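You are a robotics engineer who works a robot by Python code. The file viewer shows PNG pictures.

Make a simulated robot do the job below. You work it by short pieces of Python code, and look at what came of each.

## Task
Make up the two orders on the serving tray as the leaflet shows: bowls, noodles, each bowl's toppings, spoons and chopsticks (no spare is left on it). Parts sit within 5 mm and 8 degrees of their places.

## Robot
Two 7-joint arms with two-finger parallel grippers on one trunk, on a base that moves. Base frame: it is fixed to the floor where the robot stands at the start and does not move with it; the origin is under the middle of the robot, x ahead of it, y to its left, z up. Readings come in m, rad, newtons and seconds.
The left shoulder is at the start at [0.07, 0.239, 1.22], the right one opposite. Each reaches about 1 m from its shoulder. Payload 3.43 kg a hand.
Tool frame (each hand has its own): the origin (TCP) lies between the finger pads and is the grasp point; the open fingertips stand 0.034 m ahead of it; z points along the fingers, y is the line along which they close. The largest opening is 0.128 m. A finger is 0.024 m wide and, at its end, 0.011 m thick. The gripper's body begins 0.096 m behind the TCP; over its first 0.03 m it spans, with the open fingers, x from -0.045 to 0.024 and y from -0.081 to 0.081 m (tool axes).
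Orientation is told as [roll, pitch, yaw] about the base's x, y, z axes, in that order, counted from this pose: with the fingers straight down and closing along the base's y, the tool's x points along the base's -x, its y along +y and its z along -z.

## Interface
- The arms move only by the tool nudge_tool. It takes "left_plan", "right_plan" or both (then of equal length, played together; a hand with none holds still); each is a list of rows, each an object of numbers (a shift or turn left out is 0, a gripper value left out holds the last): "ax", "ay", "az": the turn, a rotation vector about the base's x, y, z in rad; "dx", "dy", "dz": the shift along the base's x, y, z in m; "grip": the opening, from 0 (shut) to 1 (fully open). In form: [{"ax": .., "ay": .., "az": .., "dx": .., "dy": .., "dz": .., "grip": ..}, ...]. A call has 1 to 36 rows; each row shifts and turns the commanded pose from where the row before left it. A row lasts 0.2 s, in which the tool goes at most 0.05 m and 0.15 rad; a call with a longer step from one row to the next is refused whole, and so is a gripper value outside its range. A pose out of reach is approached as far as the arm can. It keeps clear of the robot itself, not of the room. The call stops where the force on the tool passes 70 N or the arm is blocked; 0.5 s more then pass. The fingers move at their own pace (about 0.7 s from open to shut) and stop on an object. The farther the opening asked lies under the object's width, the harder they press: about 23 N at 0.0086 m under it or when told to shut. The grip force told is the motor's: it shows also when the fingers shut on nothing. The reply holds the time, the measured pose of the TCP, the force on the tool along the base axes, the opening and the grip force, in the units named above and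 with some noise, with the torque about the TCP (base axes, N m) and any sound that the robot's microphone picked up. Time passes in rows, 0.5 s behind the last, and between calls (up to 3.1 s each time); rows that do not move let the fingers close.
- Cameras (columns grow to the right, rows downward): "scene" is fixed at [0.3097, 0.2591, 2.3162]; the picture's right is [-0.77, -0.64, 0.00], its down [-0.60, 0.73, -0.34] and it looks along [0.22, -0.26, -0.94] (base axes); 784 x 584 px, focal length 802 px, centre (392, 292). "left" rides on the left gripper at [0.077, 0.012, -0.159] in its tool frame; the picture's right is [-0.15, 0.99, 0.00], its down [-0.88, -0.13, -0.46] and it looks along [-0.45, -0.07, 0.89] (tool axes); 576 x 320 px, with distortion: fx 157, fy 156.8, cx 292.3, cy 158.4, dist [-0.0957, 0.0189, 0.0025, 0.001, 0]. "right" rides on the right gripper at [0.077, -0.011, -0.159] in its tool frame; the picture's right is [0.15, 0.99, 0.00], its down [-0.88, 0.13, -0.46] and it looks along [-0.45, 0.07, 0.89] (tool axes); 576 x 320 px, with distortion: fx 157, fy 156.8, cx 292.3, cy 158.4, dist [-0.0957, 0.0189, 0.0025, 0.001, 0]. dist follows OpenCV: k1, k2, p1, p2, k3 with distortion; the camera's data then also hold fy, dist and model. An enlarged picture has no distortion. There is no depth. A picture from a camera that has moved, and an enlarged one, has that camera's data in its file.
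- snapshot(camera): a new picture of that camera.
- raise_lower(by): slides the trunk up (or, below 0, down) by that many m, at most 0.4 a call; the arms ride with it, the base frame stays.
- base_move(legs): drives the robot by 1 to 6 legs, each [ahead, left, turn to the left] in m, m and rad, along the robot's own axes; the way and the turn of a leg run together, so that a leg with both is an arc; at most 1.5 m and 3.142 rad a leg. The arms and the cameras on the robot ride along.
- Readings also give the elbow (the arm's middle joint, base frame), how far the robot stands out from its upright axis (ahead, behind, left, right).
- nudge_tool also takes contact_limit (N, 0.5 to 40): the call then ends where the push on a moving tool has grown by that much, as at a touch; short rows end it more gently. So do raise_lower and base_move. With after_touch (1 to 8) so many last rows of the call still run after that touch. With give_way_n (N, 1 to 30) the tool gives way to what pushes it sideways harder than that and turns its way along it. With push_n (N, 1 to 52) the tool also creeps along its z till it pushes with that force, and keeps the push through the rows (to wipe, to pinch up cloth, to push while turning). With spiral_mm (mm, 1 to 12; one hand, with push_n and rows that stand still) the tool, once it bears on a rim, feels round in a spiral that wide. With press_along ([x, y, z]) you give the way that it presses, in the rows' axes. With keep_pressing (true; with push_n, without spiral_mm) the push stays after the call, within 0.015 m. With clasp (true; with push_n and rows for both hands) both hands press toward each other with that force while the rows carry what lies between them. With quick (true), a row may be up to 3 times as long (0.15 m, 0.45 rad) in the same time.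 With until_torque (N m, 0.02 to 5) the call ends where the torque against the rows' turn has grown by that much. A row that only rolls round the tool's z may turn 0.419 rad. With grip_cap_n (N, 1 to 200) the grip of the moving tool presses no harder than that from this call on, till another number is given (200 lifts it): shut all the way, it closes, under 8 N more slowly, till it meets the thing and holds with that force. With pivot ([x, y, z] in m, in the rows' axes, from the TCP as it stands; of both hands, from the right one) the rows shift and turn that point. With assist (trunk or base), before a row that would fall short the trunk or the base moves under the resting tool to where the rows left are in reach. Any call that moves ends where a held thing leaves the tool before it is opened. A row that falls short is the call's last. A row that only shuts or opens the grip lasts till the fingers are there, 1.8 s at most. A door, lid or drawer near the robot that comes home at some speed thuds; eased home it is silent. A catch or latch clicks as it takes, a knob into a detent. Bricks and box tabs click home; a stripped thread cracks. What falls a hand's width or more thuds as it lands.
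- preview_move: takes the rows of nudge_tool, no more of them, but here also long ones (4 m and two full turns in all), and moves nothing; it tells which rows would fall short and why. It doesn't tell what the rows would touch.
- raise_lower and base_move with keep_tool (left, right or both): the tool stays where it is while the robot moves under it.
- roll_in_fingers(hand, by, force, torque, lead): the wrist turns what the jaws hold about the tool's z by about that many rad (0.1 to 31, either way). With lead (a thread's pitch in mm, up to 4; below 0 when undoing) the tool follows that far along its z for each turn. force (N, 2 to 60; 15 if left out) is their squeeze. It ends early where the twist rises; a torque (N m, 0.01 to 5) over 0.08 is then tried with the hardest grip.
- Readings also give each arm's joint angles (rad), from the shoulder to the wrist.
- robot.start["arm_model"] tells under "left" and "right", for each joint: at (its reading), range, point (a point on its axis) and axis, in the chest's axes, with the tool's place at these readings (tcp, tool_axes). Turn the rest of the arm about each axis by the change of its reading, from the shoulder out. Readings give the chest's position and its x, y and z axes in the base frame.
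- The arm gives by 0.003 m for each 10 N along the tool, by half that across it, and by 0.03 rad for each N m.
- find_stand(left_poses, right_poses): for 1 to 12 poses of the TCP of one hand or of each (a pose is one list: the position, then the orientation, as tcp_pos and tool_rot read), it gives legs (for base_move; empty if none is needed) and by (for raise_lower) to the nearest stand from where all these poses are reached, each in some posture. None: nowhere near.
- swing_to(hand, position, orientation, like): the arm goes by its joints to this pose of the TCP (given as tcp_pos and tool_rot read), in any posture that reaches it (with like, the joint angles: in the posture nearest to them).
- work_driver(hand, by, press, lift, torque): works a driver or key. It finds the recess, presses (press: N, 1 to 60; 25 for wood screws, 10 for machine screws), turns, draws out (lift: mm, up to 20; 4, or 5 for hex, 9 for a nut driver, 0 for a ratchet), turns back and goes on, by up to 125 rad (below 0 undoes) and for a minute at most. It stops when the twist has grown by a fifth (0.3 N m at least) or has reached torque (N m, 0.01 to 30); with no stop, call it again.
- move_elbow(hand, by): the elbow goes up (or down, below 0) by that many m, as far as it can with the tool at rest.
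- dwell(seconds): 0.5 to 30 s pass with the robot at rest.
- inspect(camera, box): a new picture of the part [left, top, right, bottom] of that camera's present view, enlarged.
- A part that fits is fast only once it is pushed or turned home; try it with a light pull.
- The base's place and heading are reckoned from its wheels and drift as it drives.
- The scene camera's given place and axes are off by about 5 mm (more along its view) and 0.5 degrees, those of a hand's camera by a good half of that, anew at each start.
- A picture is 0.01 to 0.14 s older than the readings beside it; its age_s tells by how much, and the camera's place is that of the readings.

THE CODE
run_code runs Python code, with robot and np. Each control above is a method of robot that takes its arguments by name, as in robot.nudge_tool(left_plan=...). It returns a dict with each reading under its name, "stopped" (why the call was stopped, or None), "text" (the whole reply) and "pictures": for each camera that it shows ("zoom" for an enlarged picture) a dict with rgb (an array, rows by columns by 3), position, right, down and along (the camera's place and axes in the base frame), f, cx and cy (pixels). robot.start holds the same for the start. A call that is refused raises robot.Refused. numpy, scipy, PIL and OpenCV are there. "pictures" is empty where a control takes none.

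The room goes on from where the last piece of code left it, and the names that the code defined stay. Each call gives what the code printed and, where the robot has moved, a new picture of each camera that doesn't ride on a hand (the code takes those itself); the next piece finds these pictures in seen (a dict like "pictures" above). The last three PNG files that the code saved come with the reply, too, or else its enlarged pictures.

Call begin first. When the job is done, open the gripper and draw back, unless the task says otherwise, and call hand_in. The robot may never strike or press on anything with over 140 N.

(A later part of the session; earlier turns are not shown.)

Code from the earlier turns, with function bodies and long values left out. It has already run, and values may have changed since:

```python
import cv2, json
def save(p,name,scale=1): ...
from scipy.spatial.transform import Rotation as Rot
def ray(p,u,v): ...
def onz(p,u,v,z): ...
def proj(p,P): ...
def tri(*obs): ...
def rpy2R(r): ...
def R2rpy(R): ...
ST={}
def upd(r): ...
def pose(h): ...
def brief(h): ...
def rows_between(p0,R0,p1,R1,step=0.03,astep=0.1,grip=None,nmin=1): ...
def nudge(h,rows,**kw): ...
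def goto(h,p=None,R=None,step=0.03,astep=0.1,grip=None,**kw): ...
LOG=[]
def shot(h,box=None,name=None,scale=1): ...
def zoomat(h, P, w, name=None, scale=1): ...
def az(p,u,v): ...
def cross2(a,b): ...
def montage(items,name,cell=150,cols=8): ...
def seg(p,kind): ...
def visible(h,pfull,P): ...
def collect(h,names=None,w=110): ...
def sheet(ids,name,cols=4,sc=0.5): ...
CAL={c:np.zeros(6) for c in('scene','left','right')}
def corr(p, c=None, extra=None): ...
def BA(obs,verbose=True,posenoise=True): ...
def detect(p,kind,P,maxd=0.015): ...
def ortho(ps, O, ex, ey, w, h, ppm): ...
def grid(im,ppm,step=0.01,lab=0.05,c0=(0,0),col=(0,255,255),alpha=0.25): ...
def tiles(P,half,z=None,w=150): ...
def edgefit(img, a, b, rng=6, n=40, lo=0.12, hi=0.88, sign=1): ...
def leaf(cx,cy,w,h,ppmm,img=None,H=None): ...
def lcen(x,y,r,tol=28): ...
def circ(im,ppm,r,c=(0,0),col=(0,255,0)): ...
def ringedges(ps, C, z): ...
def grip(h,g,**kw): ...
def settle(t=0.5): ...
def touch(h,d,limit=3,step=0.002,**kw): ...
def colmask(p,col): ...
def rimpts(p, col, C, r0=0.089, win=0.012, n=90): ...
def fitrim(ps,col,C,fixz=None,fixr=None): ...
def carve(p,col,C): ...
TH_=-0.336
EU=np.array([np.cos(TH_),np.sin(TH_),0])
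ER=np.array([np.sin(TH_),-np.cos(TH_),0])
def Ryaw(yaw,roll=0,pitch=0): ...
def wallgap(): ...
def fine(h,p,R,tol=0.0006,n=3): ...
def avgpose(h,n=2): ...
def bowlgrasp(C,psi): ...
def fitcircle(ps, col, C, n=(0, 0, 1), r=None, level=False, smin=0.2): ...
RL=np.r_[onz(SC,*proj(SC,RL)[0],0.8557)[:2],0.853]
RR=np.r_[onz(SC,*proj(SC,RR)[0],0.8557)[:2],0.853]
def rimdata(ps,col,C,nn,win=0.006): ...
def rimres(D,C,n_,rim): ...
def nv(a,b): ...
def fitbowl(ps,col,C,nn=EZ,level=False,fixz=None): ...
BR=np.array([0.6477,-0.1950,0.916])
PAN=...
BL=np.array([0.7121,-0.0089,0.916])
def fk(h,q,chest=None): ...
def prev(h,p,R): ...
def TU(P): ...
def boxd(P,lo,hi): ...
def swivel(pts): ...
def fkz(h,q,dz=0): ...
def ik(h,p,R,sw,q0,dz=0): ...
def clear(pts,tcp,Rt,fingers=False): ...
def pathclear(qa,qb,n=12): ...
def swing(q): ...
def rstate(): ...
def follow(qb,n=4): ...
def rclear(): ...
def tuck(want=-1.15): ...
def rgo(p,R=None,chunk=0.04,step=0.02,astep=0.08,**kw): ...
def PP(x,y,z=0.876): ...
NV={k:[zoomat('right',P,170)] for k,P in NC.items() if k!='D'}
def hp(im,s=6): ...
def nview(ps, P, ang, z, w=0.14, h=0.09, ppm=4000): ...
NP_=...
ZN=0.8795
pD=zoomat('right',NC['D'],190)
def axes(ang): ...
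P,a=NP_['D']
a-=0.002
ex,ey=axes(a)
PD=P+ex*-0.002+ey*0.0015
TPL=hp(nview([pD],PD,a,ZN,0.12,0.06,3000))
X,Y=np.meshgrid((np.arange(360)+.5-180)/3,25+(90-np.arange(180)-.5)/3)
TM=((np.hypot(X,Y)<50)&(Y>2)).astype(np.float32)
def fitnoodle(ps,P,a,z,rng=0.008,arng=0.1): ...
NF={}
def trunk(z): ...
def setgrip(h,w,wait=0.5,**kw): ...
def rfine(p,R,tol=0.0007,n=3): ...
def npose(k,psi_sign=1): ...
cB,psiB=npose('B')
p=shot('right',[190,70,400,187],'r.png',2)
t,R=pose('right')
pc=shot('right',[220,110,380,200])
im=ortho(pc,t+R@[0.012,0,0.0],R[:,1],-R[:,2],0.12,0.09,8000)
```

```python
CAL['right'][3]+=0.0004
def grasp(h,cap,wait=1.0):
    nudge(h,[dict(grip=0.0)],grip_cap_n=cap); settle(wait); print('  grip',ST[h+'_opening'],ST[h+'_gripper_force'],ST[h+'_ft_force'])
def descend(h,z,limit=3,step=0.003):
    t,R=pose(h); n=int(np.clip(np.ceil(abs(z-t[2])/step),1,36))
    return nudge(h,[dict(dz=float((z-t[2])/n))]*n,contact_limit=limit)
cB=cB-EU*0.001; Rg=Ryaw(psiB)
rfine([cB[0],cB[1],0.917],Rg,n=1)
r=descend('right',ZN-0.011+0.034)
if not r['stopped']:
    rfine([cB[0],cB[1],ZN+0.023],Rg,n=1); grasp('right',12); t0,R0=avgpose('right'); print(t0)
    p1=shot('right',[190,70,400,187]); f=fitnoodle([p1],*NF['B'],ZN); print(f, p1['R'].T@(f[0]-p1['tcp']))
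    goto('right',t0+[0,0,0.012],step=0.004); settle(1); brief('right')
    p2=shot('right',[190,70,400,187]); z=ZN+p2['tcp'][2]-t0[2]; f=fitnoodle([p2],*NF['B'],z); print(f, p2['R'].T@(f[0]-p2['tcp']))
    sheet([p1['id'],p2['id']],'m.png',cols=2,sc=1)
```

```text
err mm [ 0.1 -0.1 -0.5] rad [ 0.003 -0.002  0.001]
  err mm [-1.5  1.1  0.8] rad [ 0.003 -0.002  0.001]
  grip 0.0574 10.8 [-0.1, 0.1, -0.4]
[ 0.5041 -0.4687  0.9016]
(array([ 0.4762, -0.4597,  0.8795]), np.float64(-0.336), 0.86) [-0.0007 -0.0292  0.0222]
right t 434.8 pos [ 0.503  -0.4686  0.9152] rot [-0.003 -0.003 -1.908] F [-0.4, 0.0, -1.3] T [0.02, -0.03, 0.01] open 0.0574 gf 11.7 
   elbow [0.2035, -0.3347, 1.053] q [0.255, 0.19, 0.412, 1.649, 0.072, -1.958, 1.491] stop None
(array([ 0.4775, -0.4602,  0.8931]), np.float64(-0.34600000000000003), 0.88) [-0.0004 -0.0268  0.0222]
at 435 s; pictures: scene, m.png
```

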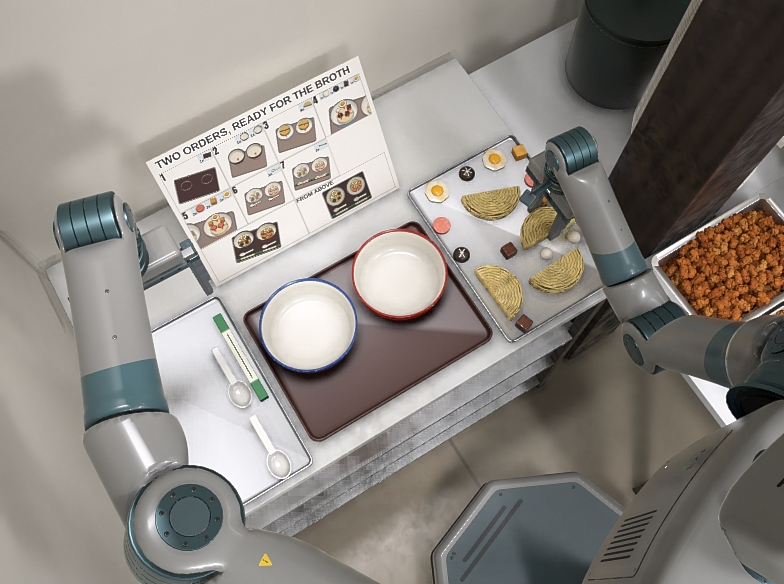

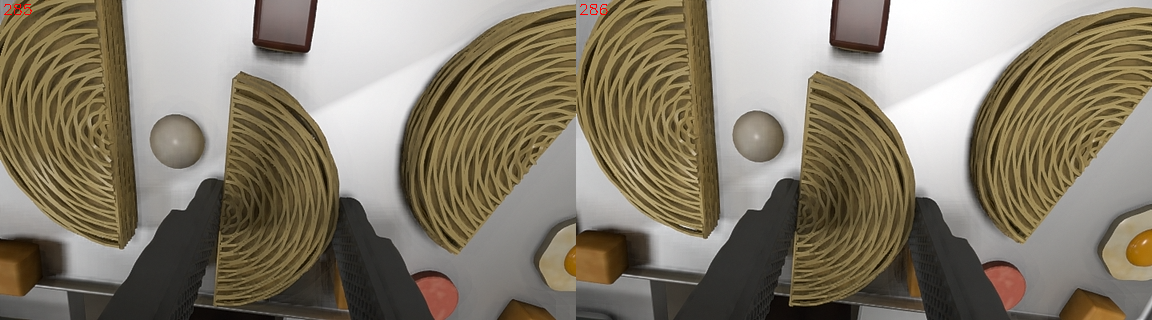

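```python
for i in (p1['id'],p2['id'],p['id'],pD['id'],NV['A'][0]['id']):
    q=LOG[i]; print(q['R'].T@(q['position']-q['tcp']),q['R'].T@q['along'],q['R'].T@q['right'])
T=[];Cc=[];A=[];Ro=[]
for i in range(10):
    settle(); q=robot.snapshot(camera='right')['pictures']['right']; T.append(ST['right_tcp_pos']); Ro.append(ST['right_tool_rot']); Cc.append(q['position']); A.append(q['along'])
print(np.array(T)); print(np.std(T,0),np.std(Ro,0),np.std(Cc,0),np.std(A,0))
```

```text
[ 0.0756 -0.0129 -0.1604] [-0.4502  0.0668  0.8904] [ 0.1447  0.9896 -0.0012]
[ 0.0753 -0.0103 -0.159 ] [-0.4496  0.0659  0.8908] [0.1452 0.9894 0.0001]
[ 0.0771 -0.0111 -0.1584] [-0.4509  0.0643  0.8903] [0.1448 0.9895 0.0019]
[ 0.077  -0.0119 -0.1596] [-0.4495  0.0658  0.8908] [0.147  0.9892 0.0011]
[ 0.0765 -0.0126 -0.1584] [-0.4515  0.0662  0.8897] [0.1471 0.9891 0.001 ]
[[ 0.503  -0.4686  0.9152]
 [ 0.503  -0.4686  0.9152]
 [ 0.503  -0.4686  0.9152]
 [ 0.503  -0.4686  0.9152]
 [ 0.503  -0.4686  0.9152]
 [ 0.503  -0.4686  0.9152]
 [ 0.503  -0.4686  0.9152]
 [ 0.503  -0.4686  0.9152]
 [ 0.503  -0.4686  0.9152]
 [ 0.503  -0.4686  0.9152]]
[0. 0. 0.] [0. 0. 0.] [0. 0. 0.] [0. 0. 0.]
at 440 s; pictures: scene
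```

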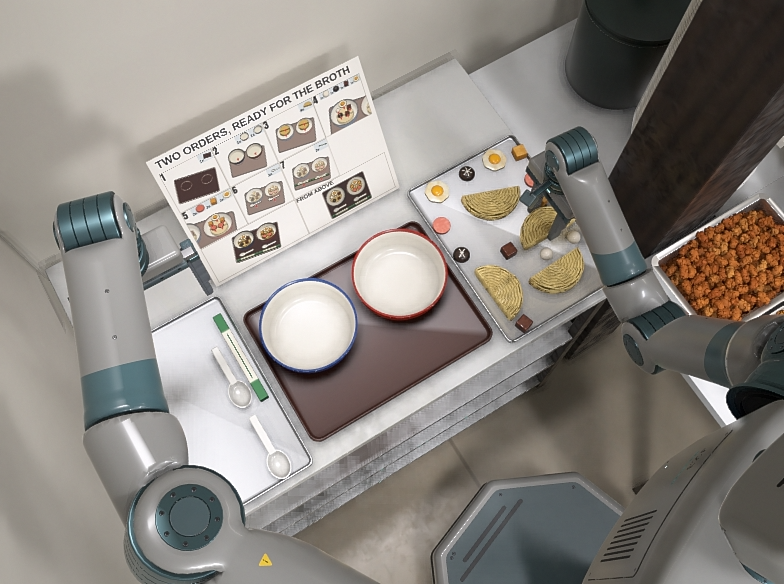

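```python
MOUNT={}
for h in('left','right'):
    seen_=set(); ps_=[];Rs_=[]
    for q in LOG:
        if q['cam']==h and tuple(q['tcp']) not in seen_:
            seen_.add(tuple(q['tcp'])); ps_.append(q['R'].T@(q['position']-q['tcp'])); Rs_.append(q['R'].T@np.array([q['right'],q['down'],q['along']]).T)
    MOUNT[h]=(np.median(ps_,0),Rot.from_matrix(Rs_).mean().as_matrix()); print(h,len(ps_),MOUNT[h][0],np.std(ps_,0),(Rot.from_matrix(Rs_)*Rot.from_matrix(MOUNT[h][1]).inv()).as_rotvec().std(0))
def campose(q):
    A=np.array([q['right'],q['down'],q['along']]).T; U,_,Vt=np.linalg.svd(A); A=U@Vt
    R=A@MOUNT[q['cam']][1].T; return q['position']-R@MOUNT[q['cam']][0],R
rec=[]
for i in range(8):
    nudge('right',[dict(dz=0.004 if i%2==0 else -0.004)]); settle()
    q=shot('right',[170,60,370,171]); f=fitnoodle([q],*NF['C'],ZN,rng=0.005,arng=0.02); tc,Rc=campose(q); tf=fk('right',ST['right_joint angles'])[1]
    rec.append(np.r_[q['tcp'],tc,tf,f[0][:2],f[2]])
rec=np.array(rec); rec[::2,[2,5,8]]-=0.004; print((rec-rec.mean(0))[:,:11]*1000); print(rec.std(0)*1000)
```

```text
left 46 [ 0.0773  0.0118 -0.1594] [0.0008 0.001  0.0007] [0.0015 0.0012 0.0011]
right 16 [ 0.0769 -0.0117 -0.1592] [0.0009 0.001  0.0008] [0.0016 0.0015 0.0013]
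[[-0.7625 -0.1375 -0.05   -0.4527 -0.9942  0.0794 -0.1494 -0.0127 -0.0185
  -0.0481 -0.7216]
 [ 0.9375  0.7625  1.05    0.7506  0.069   0.4161 -0.5353  0.3238 -0.2211
   0.5642  0.1328]
 [-0.1625  0.0625 -1.15   -0.3088 -0.1763  0.128   0.1429 -1.0743 -0.1824
  -0.9057 -0.1152]
 [ 0.5375 -0.0375 -0.35    0.0914  1.3139  0.127   0.7342  0.1723  0.3133
  -0.5223  1.1534]
 [ 0.6375 -0.3375 -0.15   -0.1087 -0.1719 -0.3126 -0.0099  0.3885  0.0178
   0.0506 -0.4032]
 [-0.8625 -0.8375  0.05    0.5426  0.4677 -0.0885 -0.5151 -0.8173 -0.1705
   0.6616  0.4516]
 [-1.0625  0.2625 -0.95    0.1626 -0.5035 -0.0976  0.0901  0.3885  0.0178
   0.6891 -0.6039]
 [ 0.7375  0.2625  1.55   -0.677  -0.0046 -0.2518  0.2424  0.6312  0.2435
  -0.4895  0.1062]]
[0.7582 0.4414 0.8573 0.4559 0.6376 0.2209 0.3874 0.5763 0.1836 0.5666
 0.5728 7.0711]
at 449 s; pictures: scene, 753_zoom.png, 756_zoom.png, 759_zoom.png
```

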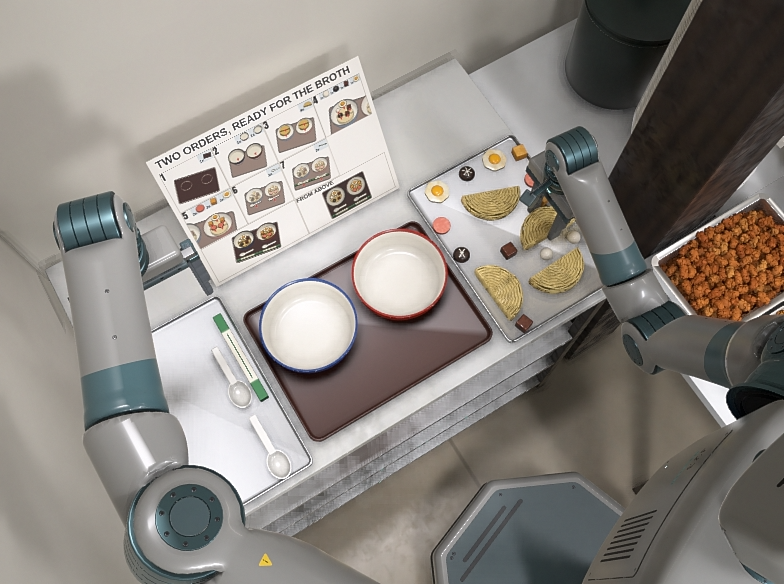

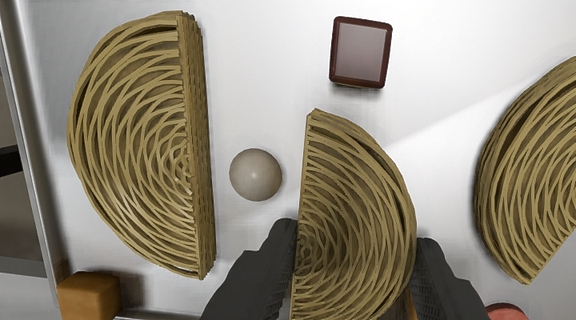

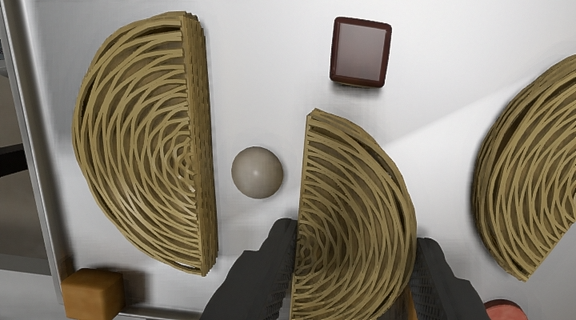

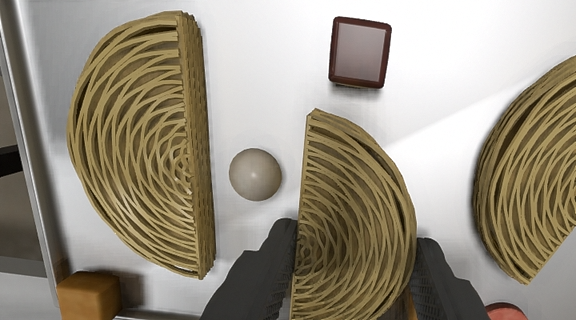

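```python
EST={}
def rawpose(h): return np.array(ST[h+'_tcp_pos'],float),rpy2R(ST[h+'_tool_rot'])
def kupd(h,reset=False):
    t,R=rawpose(h); q=dict(robot.snapshot(camera=h)['pictures'][h]); q['cam']=h; tc,Rc=campose(q)
    w=np.array([0.66,0.66,0.85]); m=t*(1-w)+tc*w; Rm=Rot.from_matrix([R,Rc]).mean().as_matrix(); vp,vr=0.0004**2,0.001**2
    E=EST.get(h)
    if reset or E is None or np.linalg.norm(m-E['p'])>0.005: EST[h]=dict(p=m,R=Rm,vp=vp,vr=vr,last=tuple(t)); return
    if E['last']==tuple(t): return
    k=E['vp']/(E['vp']+vp); E['p']=E['p']+k*(m-E['p']); E['vp']*=1-k
    k=E['vr']/(E['vr']+vr); E['R']=Rot.from_rotvec(k*Rot.from_matrix(Rm@E['R'].T).as_rotvec()).as_matrix()@E['R']; E['vr']*=1-k; E['last']=tuple(t)
def pose(h): return EST[h]['p'].copy(),EST[h]['R'].copy()
def nudge(h,rows,**kw):
    r=upd(robot.nudge_tool(**{h+'_plan':rows},**kw)); E=EST[h]; d=0;a=0
    for w in rows:
        dp=np.array([w.get(k,0) for k in('dx','dy','dz')]); rv=np.array([w.get(k,0) for k in('ax','ay','az')])
        E['p']=E['p']+dp; E['R']=Rot.from_rotvec(rv).as_matrix()@E['R']; d+=np.linalg.norm(dp); a+=np.linalg.norm(rv)
    E['vp']+=(0.012*d)**2+(0.002*a)**2+0.00012**2; E['vr']+=(0.05*d)**2+(0.02*a)**2+0.0005**2
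    kupd(h,reset=bool(r['stopped']))
    if r['stopped']: print('STOPPED:',r['stopped'][:110])
    for ln in r['text'].split('\n'):
        if any(w in ln.lower() for w in('sound','heard','thud','short','click','microph')): print('>>',ln)
    return r
def bump(h,s=0.001):
    EST[h]['vp']+=s**2; EST[h]['vr']+=0.003**2; kupd(h)
def settle(t=0.5):
    r=upd(robot.dwell(seconds=t))
    return r
def avgpose(h,n=0): return pose(h)
def tuck(want=-1.15):
    for i in range(3):
        c,sw,q=rclear()
        if sw<want+0.12 or q[5]<-1.88 or c['post']>0.09 or c['counter']<0.03: break
        upd(robot.move_elbow(hand='right',by=-0.02)); bump('right')
def trunk(z):
    by=z-ST['chest position'][2]; by=min(by,ST['trunk travel left (down, up)'][1]-0.004)
    if abs(by)>0.006: upd(robot.raise_lower(by=float(by),keep_tool='right')); kupd('right',True); kupd('left',True)
def shot(h,box=None,name=None,scale=1):
    if box is None: p=robot.snapshot(camera=h)['pictures'][h]
    else: p=robot.inspect(camera=h,box=list(map(int,box)))['pictures']['zoom']
    p=dict(p); p['cam']=h; p['box']=box
    if h!='scene':
        p['tcp'],p['R']=pose(h); p['position']=p['tcp']+p['R']@MOUNT[h][0]; p['right'],p['down'],p['along']=(p['R']@MOUNT[h][1]).T
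    LOG.append(p); p['id']=len(LOG)-1
    if name: save(p,name,scale)
    return p
def hfine(h,p,R,tol=0.0004,n=3):
    for i in range(n):
        t,R0=pose(h); e=np.array(p)-t; a=Rot.from_matrix(R@R0.T).as_rotvec()
        if np.linalg.norm(e)<tol and np.linalg.norm(a)<0.004: break
        nudge(h,rows_between(t,R0,p,R,0.01))
    t,R0=pose(h); print('  err mm',np.round((np.array(p)-t)*1000,1),'rad',np.round(Rot.from_matrix(R@R0.T).as_rotvec(),3))
def rfine(p,R,**k): hfine('right',p,R,**k)
kupd('left',True); kupd('right',True)
def inhand_noodle(zt,P0=(0,-0.029),flip=1):
    p=shot('right',[190,70,400,187]); t,R=p['tcp'],p['R']; yv=R[:,1]*flip
    P=t+R@[P0[0],P0[1]*flip,zt]; f=fitnoodle([p],P,np.arctan2(yv[1],yv[0]),P[2],rng=0.006,arng=0.05)
    return R.T@(f[0]-t),f[1]-np.arctan2(yv[1],yv[0]),f[2]
print(inhand_noodle(0.0225))
t,R=pose('right'); rgo([t[0],t[1],0.945],R)
rgo([0.53,-0.36,0.96],R); rstate(); rgo([0.56,-0.33,0.995],R); rstate()
rgo([0.66,-0.21,0.995],R); rstate(); trunk(1.42); ih=inhand_noodle(0.0225); print(ih); brief('right')
```

```text
(array([ 0.0007, -0.028 ,  0.0225]), np.float64(-0.0025000000000000022), 0.89)
   q [ 0.283  0.396 -0.089  1.787  0.454 -2.018  2.093] swivel -1.11 {'post': 0.12, 'counter': 0.062, 'cont': 0.233, 'table': -0.006, 'bin': 0.332}
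   q [ 0.417  0.471 -0.278  1.768  0.6   -2.018  2.281] swivel -0.98 {'post': 0.082, 'counter': 0.089, 'cont': 0.23, 'table': 0.028, 'bin': 0.314}
   q [ 0.724  0.342 -0.628  1.426  0.665 -1.854  2.452] swivel -0.88 {'post': 0.148, 'counter': 0.174, 'cont': 0.334, 'table': 0.028, 'bin': 0.324}
(array([ 0.0007, -0.028 ,  0.0225]), np.float64(0.0), 0.89)
right t 460.9 pos [ 0.6597 -0.2087  0.9934] rot [-0.001  0.001 -1.907] F [0.2, 0.0, -0.6] T [-0.05, 0.0, 0.01] open 0.0574 gf 10.7 
   elbow [0.3711, -0.367, 1.1413] q [0.757, 0.353, -0.628, 1.468, 0.698, -1.909, 2.48] stop None
at 461 s; pictures: scene, 763_zoom.png, 787_zoom.png
```

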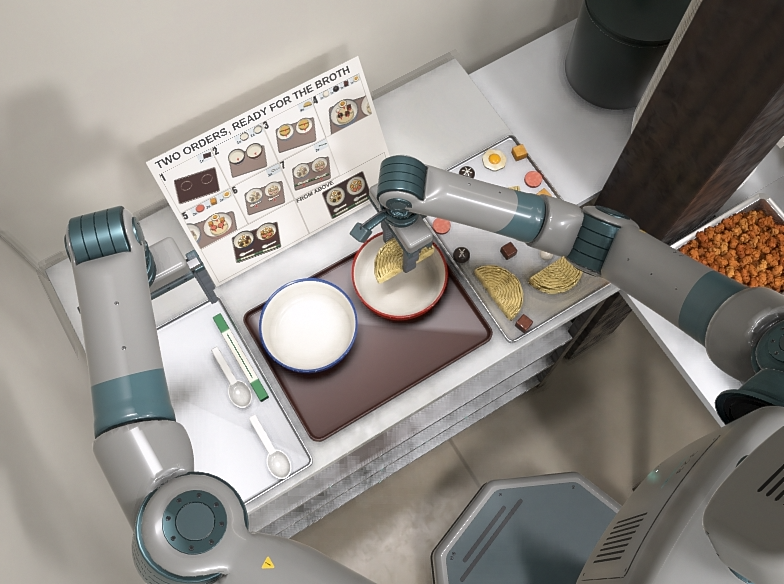

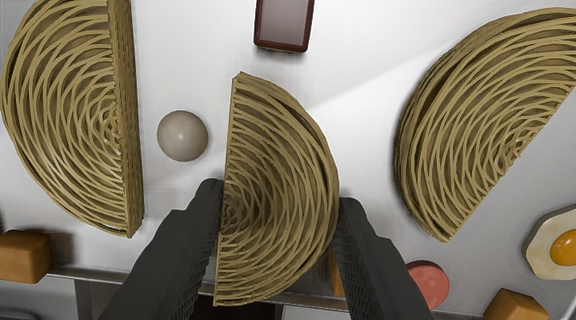

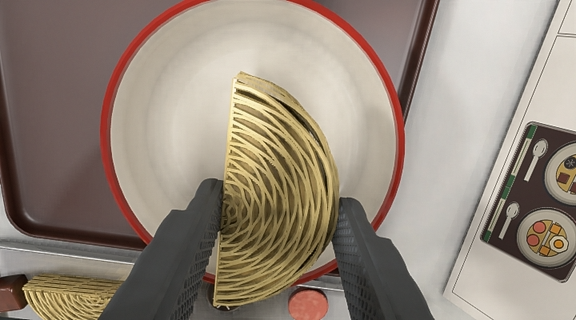

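```python
CR=np.r_[(BR[:2]+RR[:2])/2,0]; CB=np.r_[(BL[:2]+RL[:2])/2,0]; ZF=0.862; ZT=ZF+0.026
Rp=Ryaw(TH_-np.pi/2); tp=CR+EU*0.0015+[0,0,ZT]-Rp@ih[0]; print(tp)
rgo(tp+[0,0,0.07],Rp); rgo(tp+[0,0,0.007],Rp,step=0.012); rfine(tp+[0,0,0.007],Rp); rstate()
ps=zoomat('scene',BR,150,'a.png'); print(fitnoodle([ps],CR+EU*0.0015,TH_,ZT+0.007),CR+EU*0.0015)
def lower_touch(h,zmin,thr=1.2,dz=0.0008):
    settle(2); F0=ST[h+'_ft_force'][2]
    while pose(h)[0][2]>zmin:
        nudge(h,[dict(dz=-dz)]); settle(1.5); F=ST[h+'_ft_force'][2]; print('   z %.4f F %.1f'%(pose(h)[0][2],F-F0),end='')
        if F-F0>thr: break
    print()
goto('right',tp+[0,0,0.003],Rp,step=0.002); lower_touch('right',tp[2]-0.003,1.3)
```

```text
[ 0.6752 -0.2057  0.9105]
  err mm [ 0.1 -0.  -0.4] rad [-0.     0.001  0.003]
   q [ 0.721  0.304 -0.653  1.278  0.625 -1.728  2.409] swivel -0.88 {'post': 0.163, 'counter': 0.155, 'cont': 0.34, 'table': -0.015, 'bin': 0.339}
(array([ 0.6495, -0.1945,  0.895 ]), np.float64(-0.34600000000000003), 0.58) [ 0.649  -0.1958  0.    ]
   z 0.9123 F -0.3   z 0.9119 F 0.0   z 0.9111 F 1.7
at 475 s; pictures: scene, a.png
```

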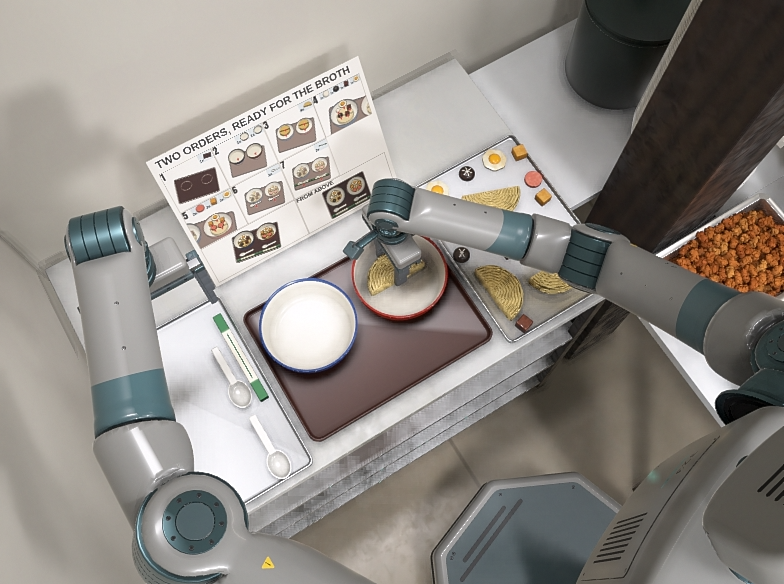

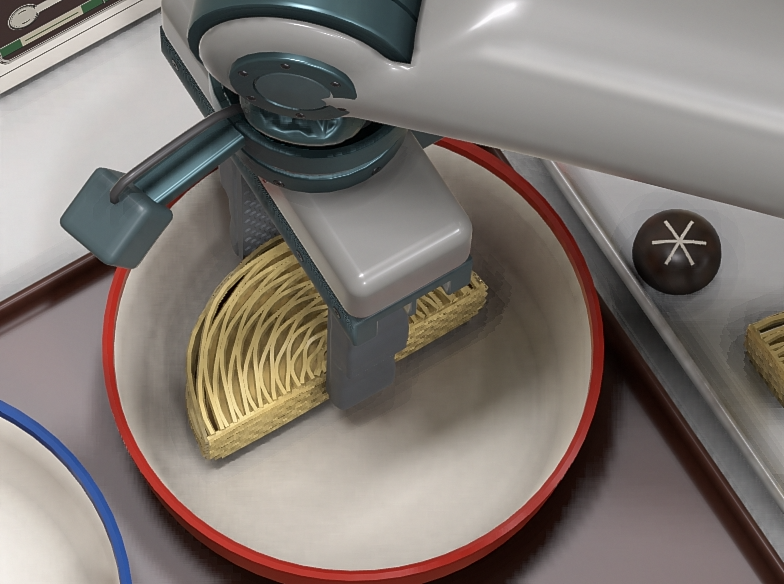

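```python
def rise(h,dz,step=0.006):
    n=int(np.ceil(abs(dz)/step)); return nudge(h,[dict(dz=dz/n)]*n)
def rel(P,C): d=np.array(P)-np.array(C); return np.round([d[:2]@ER[:2]*1000,d[:2]@EU[:2]*1000],1)
setgrip('right',0.0625,1.0); brief('right')
rise('right',0.016,0.003); settle(1); print(ST['right_ft_force'],ST['right_opening'])
ZT=0.8885
p=shot('right',[190,70,400,187]); f=fitnoodle([p],CR,TH_,ZT); print(rel(f[0],CR),f[1]-TH_,f[2])
rise('right',0.05,0.012)
rgo([0.57,-0.31,0.965],Ryaw(-1.0)); rstate()
ps=zoomat('scene',BR,150,'a.png'); f=fitnoodle([ps],CR,TH_,ZT); print(rel(f[0],CR),f[1]-TH_,f[2])
```

```text
right t 477.0 pos [ 0.6753 -0.2043  0.9107] rot [-0.004 -0.002 -1.908] F [-0.5, -0.4, -0.3] T [0.0, 0.03, 0.01] open 0.062 gf 0.1 
   elbow [0.3638, -0.3437, 1.1297] q [0.723, 0.297, -0.658, 1.25, 0.621, -1.716, 2.395] stop None
[1.0, -1.1, 0.4] 0.062
[-0.  2.] -0.0050000000000000044 0.89
   q [ 0.508  0.572 -0.489  1.754  0.754 -1.911  1.546] swivel -0.79 {'post': 0.047, 'counter': 0.084, 'cont': 0.206, 'table': -0.002, 'bin': 0.277}
[-1.7  2.3] 0.0 0.89
at 490 s; pictures: scene, a.png
```

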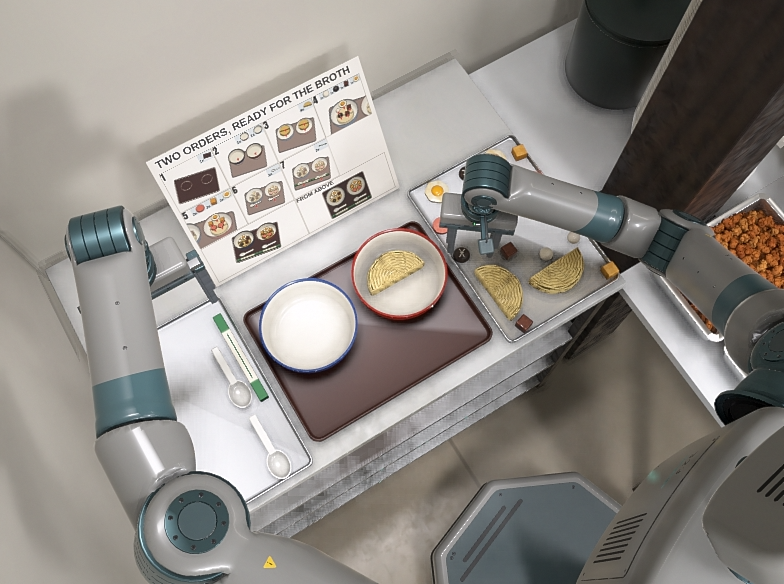

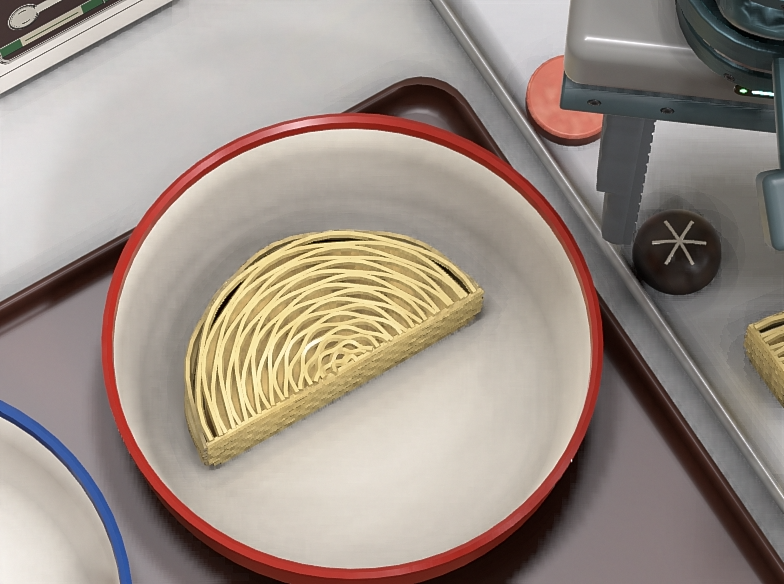

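```python
trunk(1.452)
rgo([0.50,-0.40,0.935],Ryaw(-1.86)); rstate()
P,a=NF['C']; ex,ey=axes(a); cC=P+ey*0.029; psiC=a+np.pi/2-2*np.pi; print(cC,psiC)
rgo([cC[0],cC[1],0.925],Ryaw(psiC)); rstate(); rfine([cC[0],cC[1],0.921],Ryaw(psiC))
p=shot('right',[190,70,400,187],'r.png',2); f=fitnoodle([p],*NF['C'],ZN); print(f,NF['C'])
ims=[grid(ortho(ps,np.r_[P[:2],0.866],-ex,-ey,0.08,0.08,6000),6000,0.005,0.02,alpha=0.2) for ps in(PAN,p)]
save(np.hstack(ims),'a.png')
```

```text
q [ 0.19   0.541 -0.124  1.792  0.586 -1.878  2.087] swivel -0.90 {'post': 0.096, 'counter': 0.066, 'cont': 0.171, 'table': -0.015, 'bin': 0.292}
[ 0.4095 -0.4074  0.8795] -1.8592963267948965
   q [-0.056  0.646 -0.086  2.009  0.653 -1.808  2.197] swivel -0.72 {'post': 0.092, 'counter': 0.077, 'cont': 0.11, 'table': -0.015, 'bin': 0.293}
  err mm [0.1 0.1 0.1] rad [-0.001 -0.001 -0.   ]
(array([ 0.4371, -0.4163,  0.8795]), np.float64(2.8430926535897934), 0.86) (array([ 0.4373, -0.4156,  0.8795]), np.float64(2.853092653589793))
at 506 s; pictures: scene, r.png, a.png
```

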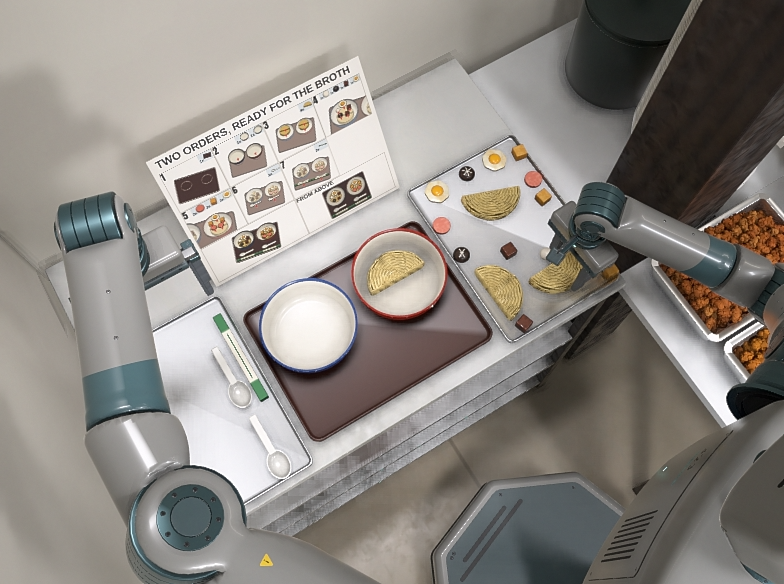

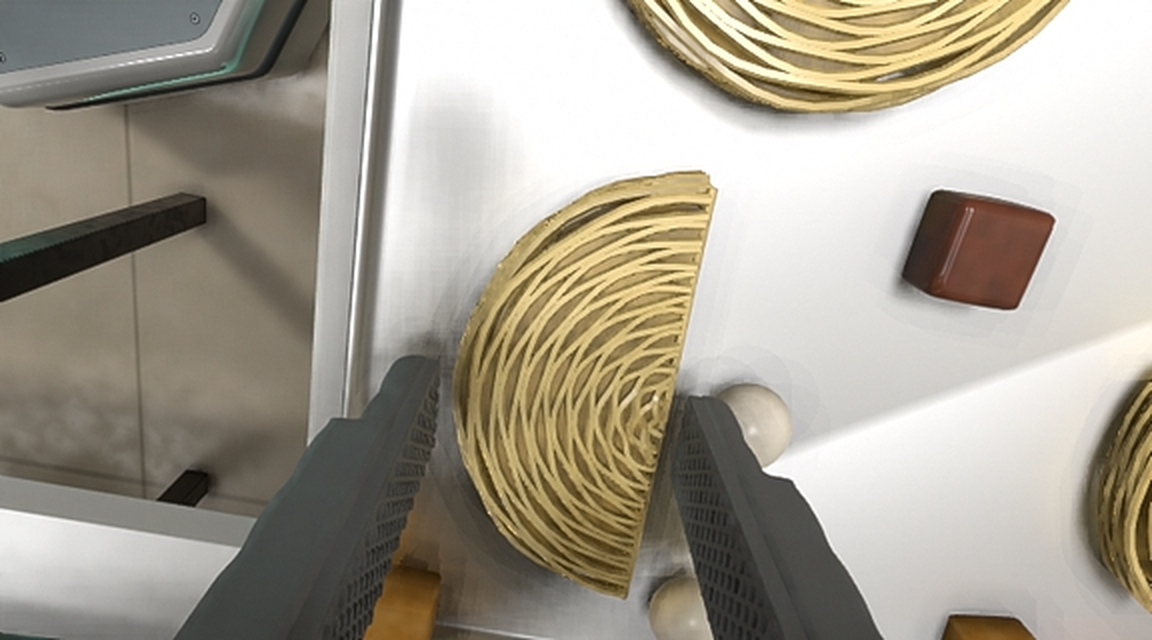

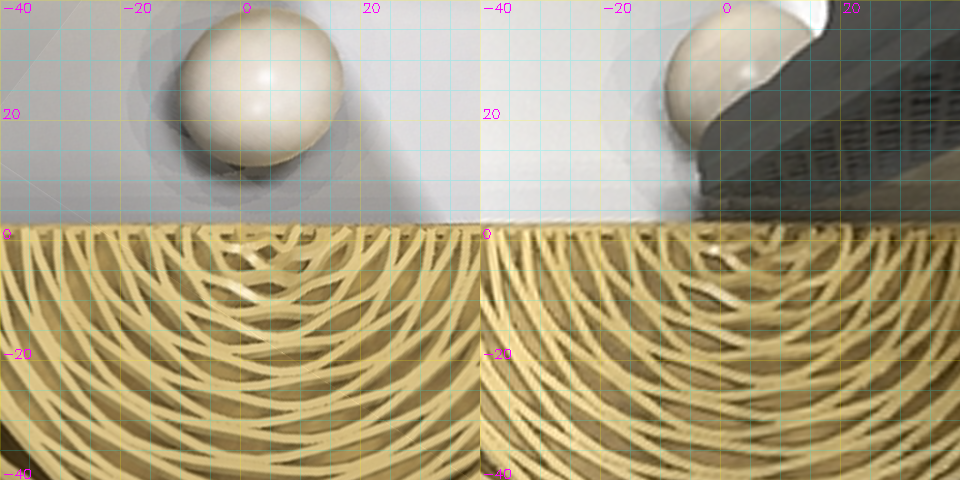

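```python
Rg=Ryaw(psiC-0.005); cC=(f[0]+P)/2+ey*0.0294
rfine([cC[0],cC[1],0.917],Rg)
r=descend('right',ZN-0.008+0.034,2.5,0.002)
if not r['stopped']:
    rfine([cC[0],cC[1],ZN+0.026],Rg,n=1); grasp('right',14); t0,R0=pose('right'); zt=t0[2]-ZN; print(t0,inhand_noodle(zt,flip=-1))
    rise('right',0.012,0.003); settle(1); brief('right'); ih=inhand_noodle(zt,flip=-1); print(ih)
    p=shot('right',[190,70,400,187],'r.png',1.5)
```

```text
err mm [-0.3  0.2  0.1] rad [0.001 0.001 0.001]
  err mm [ 0.1  0.1 -0.3] rad [0.002 0.001 0.003]
  grip 0.0571 13.4 [-0.3, -0.5, 0.9]
[ 0.4087 -0.4077  0.906 ] (array([0.    , 0.0287, 0.0265]), np.float64(-0.00749999999999984), 0.87)
right t 512.1 pos [ 0.4068 -0.4071  0.9171] rot [ 0.001 -0.001 -1.868] F [-0.4, -0.3, -1.6] T [0.0, -0.04, 0.0] open 0.0571 gf 13.4 
   elbow [0.0823, -0.4909, 1.1083] q [-0.061, 0.639, -0.087, 1.993, 0.642, -1.796, 2.189] stop None
(array([0.    , 0.0287, 0.0265]), np.float64(-0.00749999999999984), 0.87)
at 512 s; pictures: scene, r.png
```

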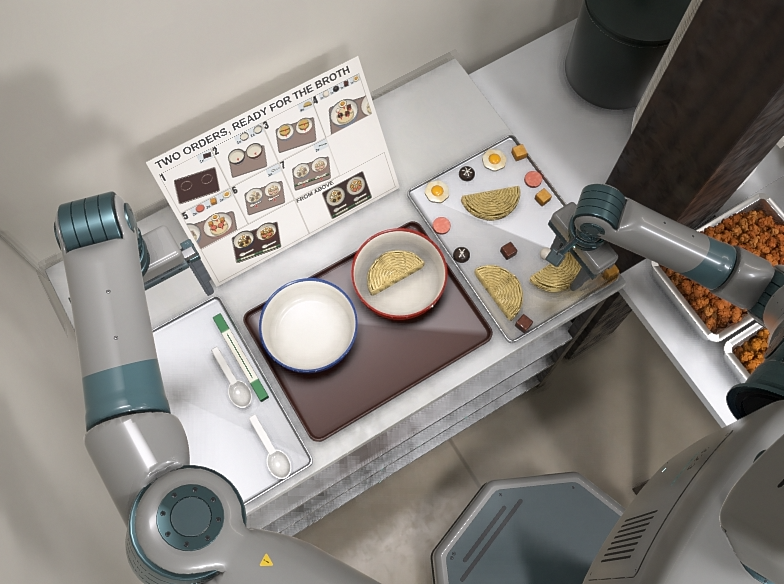

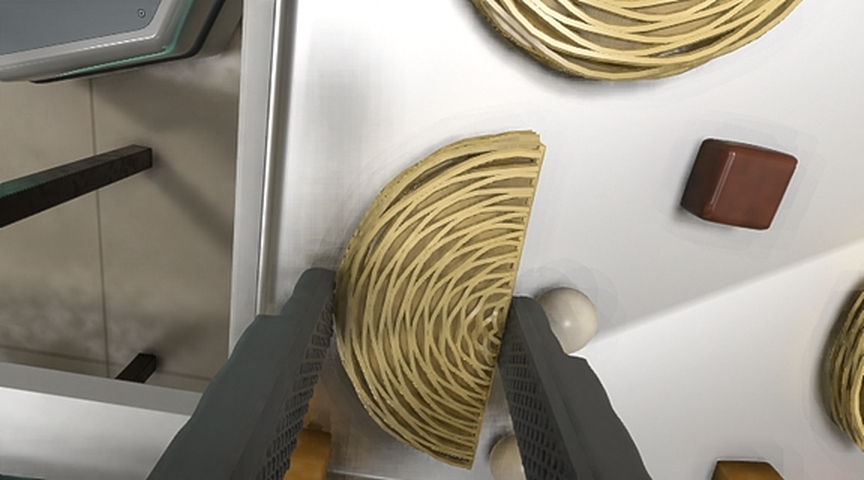

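```python
t,R=pose('right'); rgo([t[0],t[1],0.945],R)
rgo([0.48,-0.34,0.96],Ryaw(-1.88,0.08)); rstate(); rgo([0.53,-0.30,1.0],Ryaw(-1.9,0.16)); rstate()
Rp=Ryaw(TH_-np.pi/2+0.005,0.16); piv=np.array([0,-0.0293,zt+0.026]); ZF=0.8625
tp=CR-EU*0.0598+ER*0.0005+[0,0,ZF]-Rp@piv; print(tp)
rgo([tp[0],tp[1],1.0],Rp); trunk(1.42); rstate()
rgo(tp+[0,0,0.04],Rp); rfine(tp+[0,0,0.03],Rp)
r=goto('right',tp+[0,0,0.006],Rp,step=0.003,contact_limit=2.5); rfine(tp+[0,0,0.005],Rp); rstate()
p=shot('right',[190,70,400,187],'r.png',1.5); ps=zoomat('scene',BR,150,'a.png')
print(fitnoodle([p],CR+EU*0.002,TH_,ZT))
```

```text
q [ 0.162  0.545 -0.236  2.004  0.562 -1.909  2.304] swivel -0.88 {'post': 0.109, 'counter': 0.063, 'cont': 0.169, 'table': -0.011, 'bin': 0.345}
   q [ 0.33   0.539 -0.393  2.007  0.548 -1.929  2.456] swivel -0.87 {'post': 0.076, 'counter': 0.079, 'cont': 0.197, 'table': 0.022, 'bin': 0.318}
[ 0.6104 -0.1827  0.919 ]
   q [ 0.583  0.295 -0.545  1.775  0.461 -2.     2.513] swivel -1.02 {'post': 0.157, 'counter': 0.12, 'cont': 0.323, 'table': 0.023, 'bin': 0.353}
  err mm [ 0.3  0.2 -0. ] rad [ 0.002 -0.    -0.001]
  err mm [ 0.  -0.2  0.1] rad [-0.001  0.001  0.002]
   q [ 0.506  0.297 -0.581  1.665  0.398 -1.82   2.492] swivel -1.00 {'post': 0.156, 'counter': 0.098, 'cont': 0.312, 'table': -0.015, 'bin': 0.364}
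(array([ 0.6503, -0.1966,  0.8885]), np.float64(-0.331), 0.6)
at 533 s; pictures: scene, r.png, a.png
```

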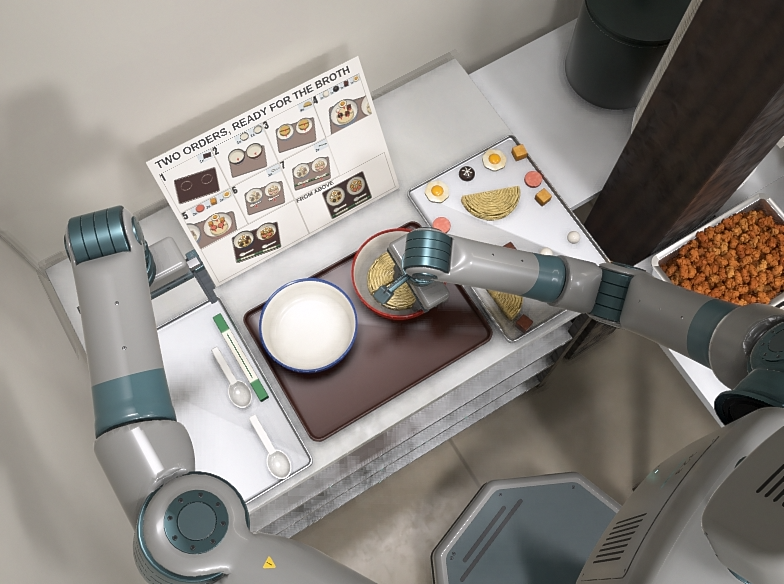

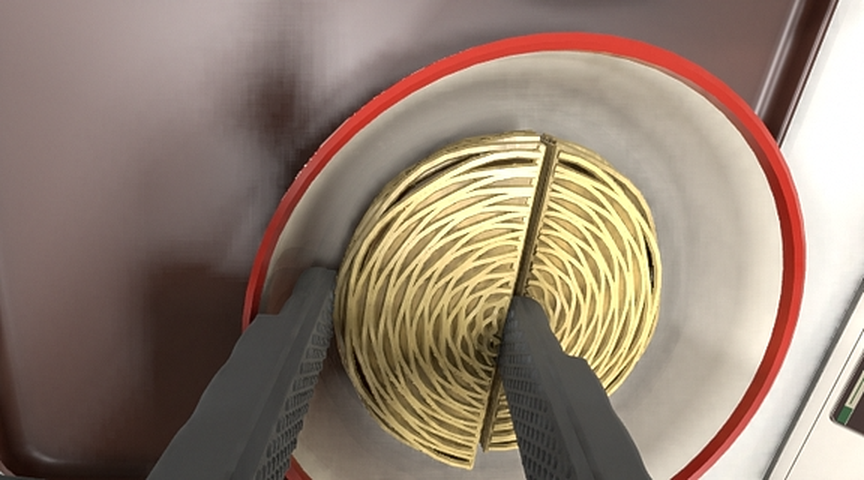

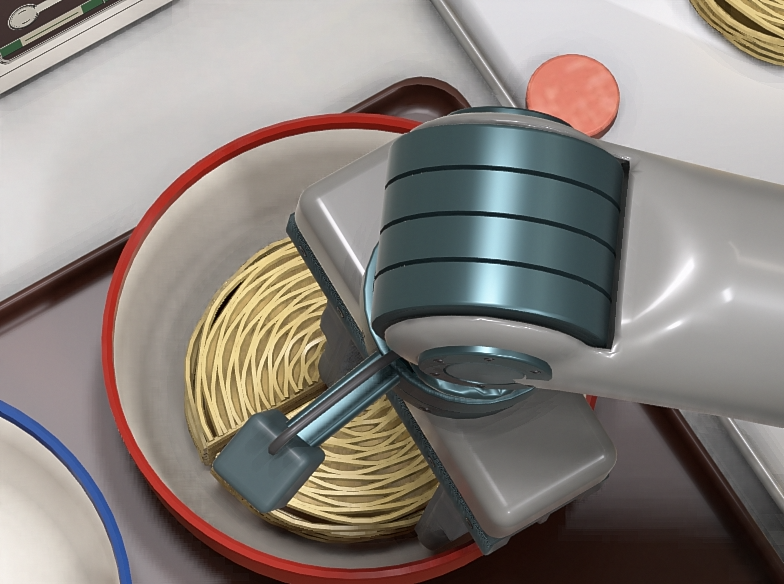

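```python
goto('right',tp+[0,0,0.0025],Rp,step=0.002); lower_touch('right',tp[2]-0.002,1.0,0.0007)
def release_shift(w,d):
    nudge('right',[dict(grip=w/0.128,dx=float(d[0]),dy=float(d[1])),dict(dx=0.0)]); settle(1)
release_shift(0.062,EU*0.0013); brief('right')
p=shot('right',[190,70,400,187],'r.png',1.5)
t,R=pose('right'); goto('right',t+[0,0,0.015],R,step=0.003); settle(1); print(ST['right_ft_force'])
p=shot('right',[190,70,400,187],'r2.png',1.5)
for a_,s in((TH_,1),(TH_+np.pi,-1)):
    f=fitnoodle([p],CR+EU*0.002*s,a_,ZT); print(rel(f[0],CR),f[1]-a_,f[2])
```

```text
z 0.9206 F -0.8   z 0.9201 F -0.5   z 0.9196 F -0.6   z 0.9193 F -0.7   z 0.9190 F 2.1
right t 547.2 pos [ 0.6111 -0.1824  0.9192] rot [ 0.163  0.    -1.897] F [-0.5, 0.4, 0.8] T [-0.02, -0.03, 0.05] open 0.0623 gf 0.0 
   elbow [0.296, -0.3492, 1.0715] q [0.503, 0.298, -0.585, 1.655, 0.394, -1.803, 2.48] stop None
[-0.8, 0.3, 0.2]
[0.3 8.3] 0.015000000000000013 0.62
[ 1.  -4.7] -0.004999999999999893 0.86
at 550 s; pictures: scene, r.png, r2.png
```

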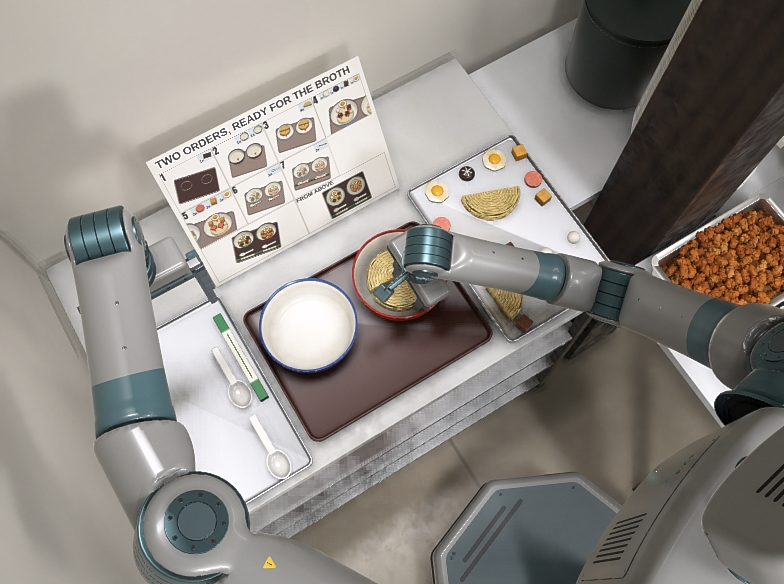

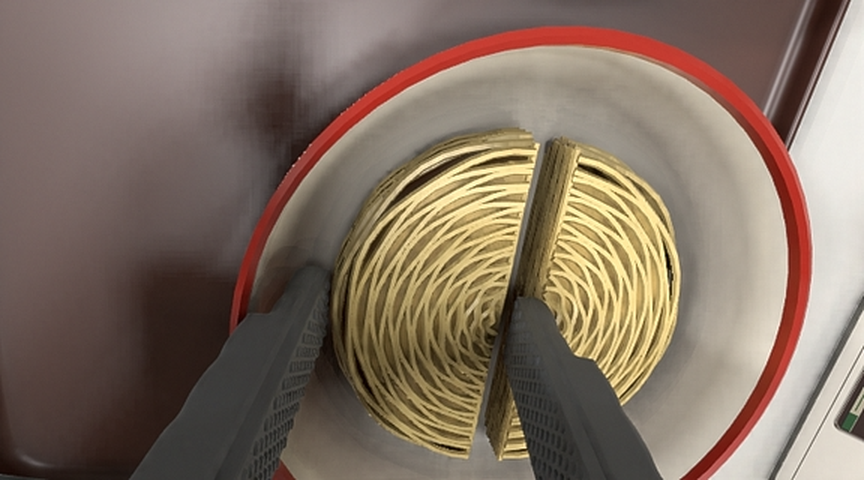

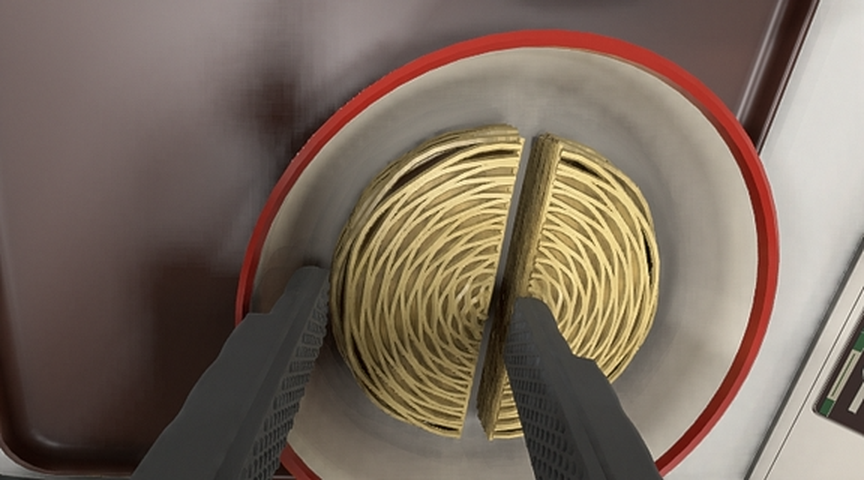

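```python
def measure_noodles(C,ps,g=(0.002,-0.002)):
    out=[]
    for a_,s in((TH_,g[0]),(TH_+np.pi,g[1])):
        f=fitnoodle(ps,C+EU*s,a_,ZT); out.append(f); print('  ',rel(f[0],C),round(f[1]-a_,3),f[2])
    return out
rise('right',0.05,0.012); rgo([0.56,-0.31,0.975],Ryaw(-1.2)); 
ps=zoomat('scene',BR,150,'a.png'); m=measure_noodles(CR,[ps],(0.008,-0.004)); print(fitbowl([ps],'red',BR,level=True,fixz=0.916))
setgrip('right',0.0)
Rp=Ryaw(TH_-np.pi/2); c=m[0][0]+EU*0.024
rgo([c[0],c[1],0.975],Rp); rgo([c[0],c[1],ZT+0.034+0.006],Rp); rfine([c[0],c[1],ZT+0.034+0.004],Rp)
lower_touch('right',ZT+0.034-0.004,1.5,0.0007); brief('right')
p=shot('right',[190,70,400,187],'r.png',1.5); measure_noodles(CR,[p],(0.008,-0.004))
```

```text
[-1.3  7.6] 0.015 0.87
   [-0.7 -4.7] 0.0 0.9
(array([ 0.6464, -0.1945,  0.916 ]), array([0., 0., 1.]), array([150]), np.float64(0.102))
  err mm [-0.4 -0.   0. ] rad [ 0.002 -0.001 -0.   ]
   z 0.9258 F 0.3   z 0.9253 F 0.8   z 0.9249 F 0.7   z 0.9245 F 2.7
right t 581.2 pos [ 0.6785 -0.2033  0.9248] rot [ 0.003 -0.005 -1.907] F [0.3, -0.1, 1.8] T [0.01, -0.04, 0.0] open 0.0 gf 18.2 
   elbow [0.3679, -0.3488, 1.132] q [0.745, 0.312, -0.681, 1.281, 0.651, -1.737, 2.421] stop None
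   [-0.3  7.7] 0.015 0.61
   [ 0.7 -5. ] 0.005 0.81
at 581 s; pictures: scene, a.png, r.png
```

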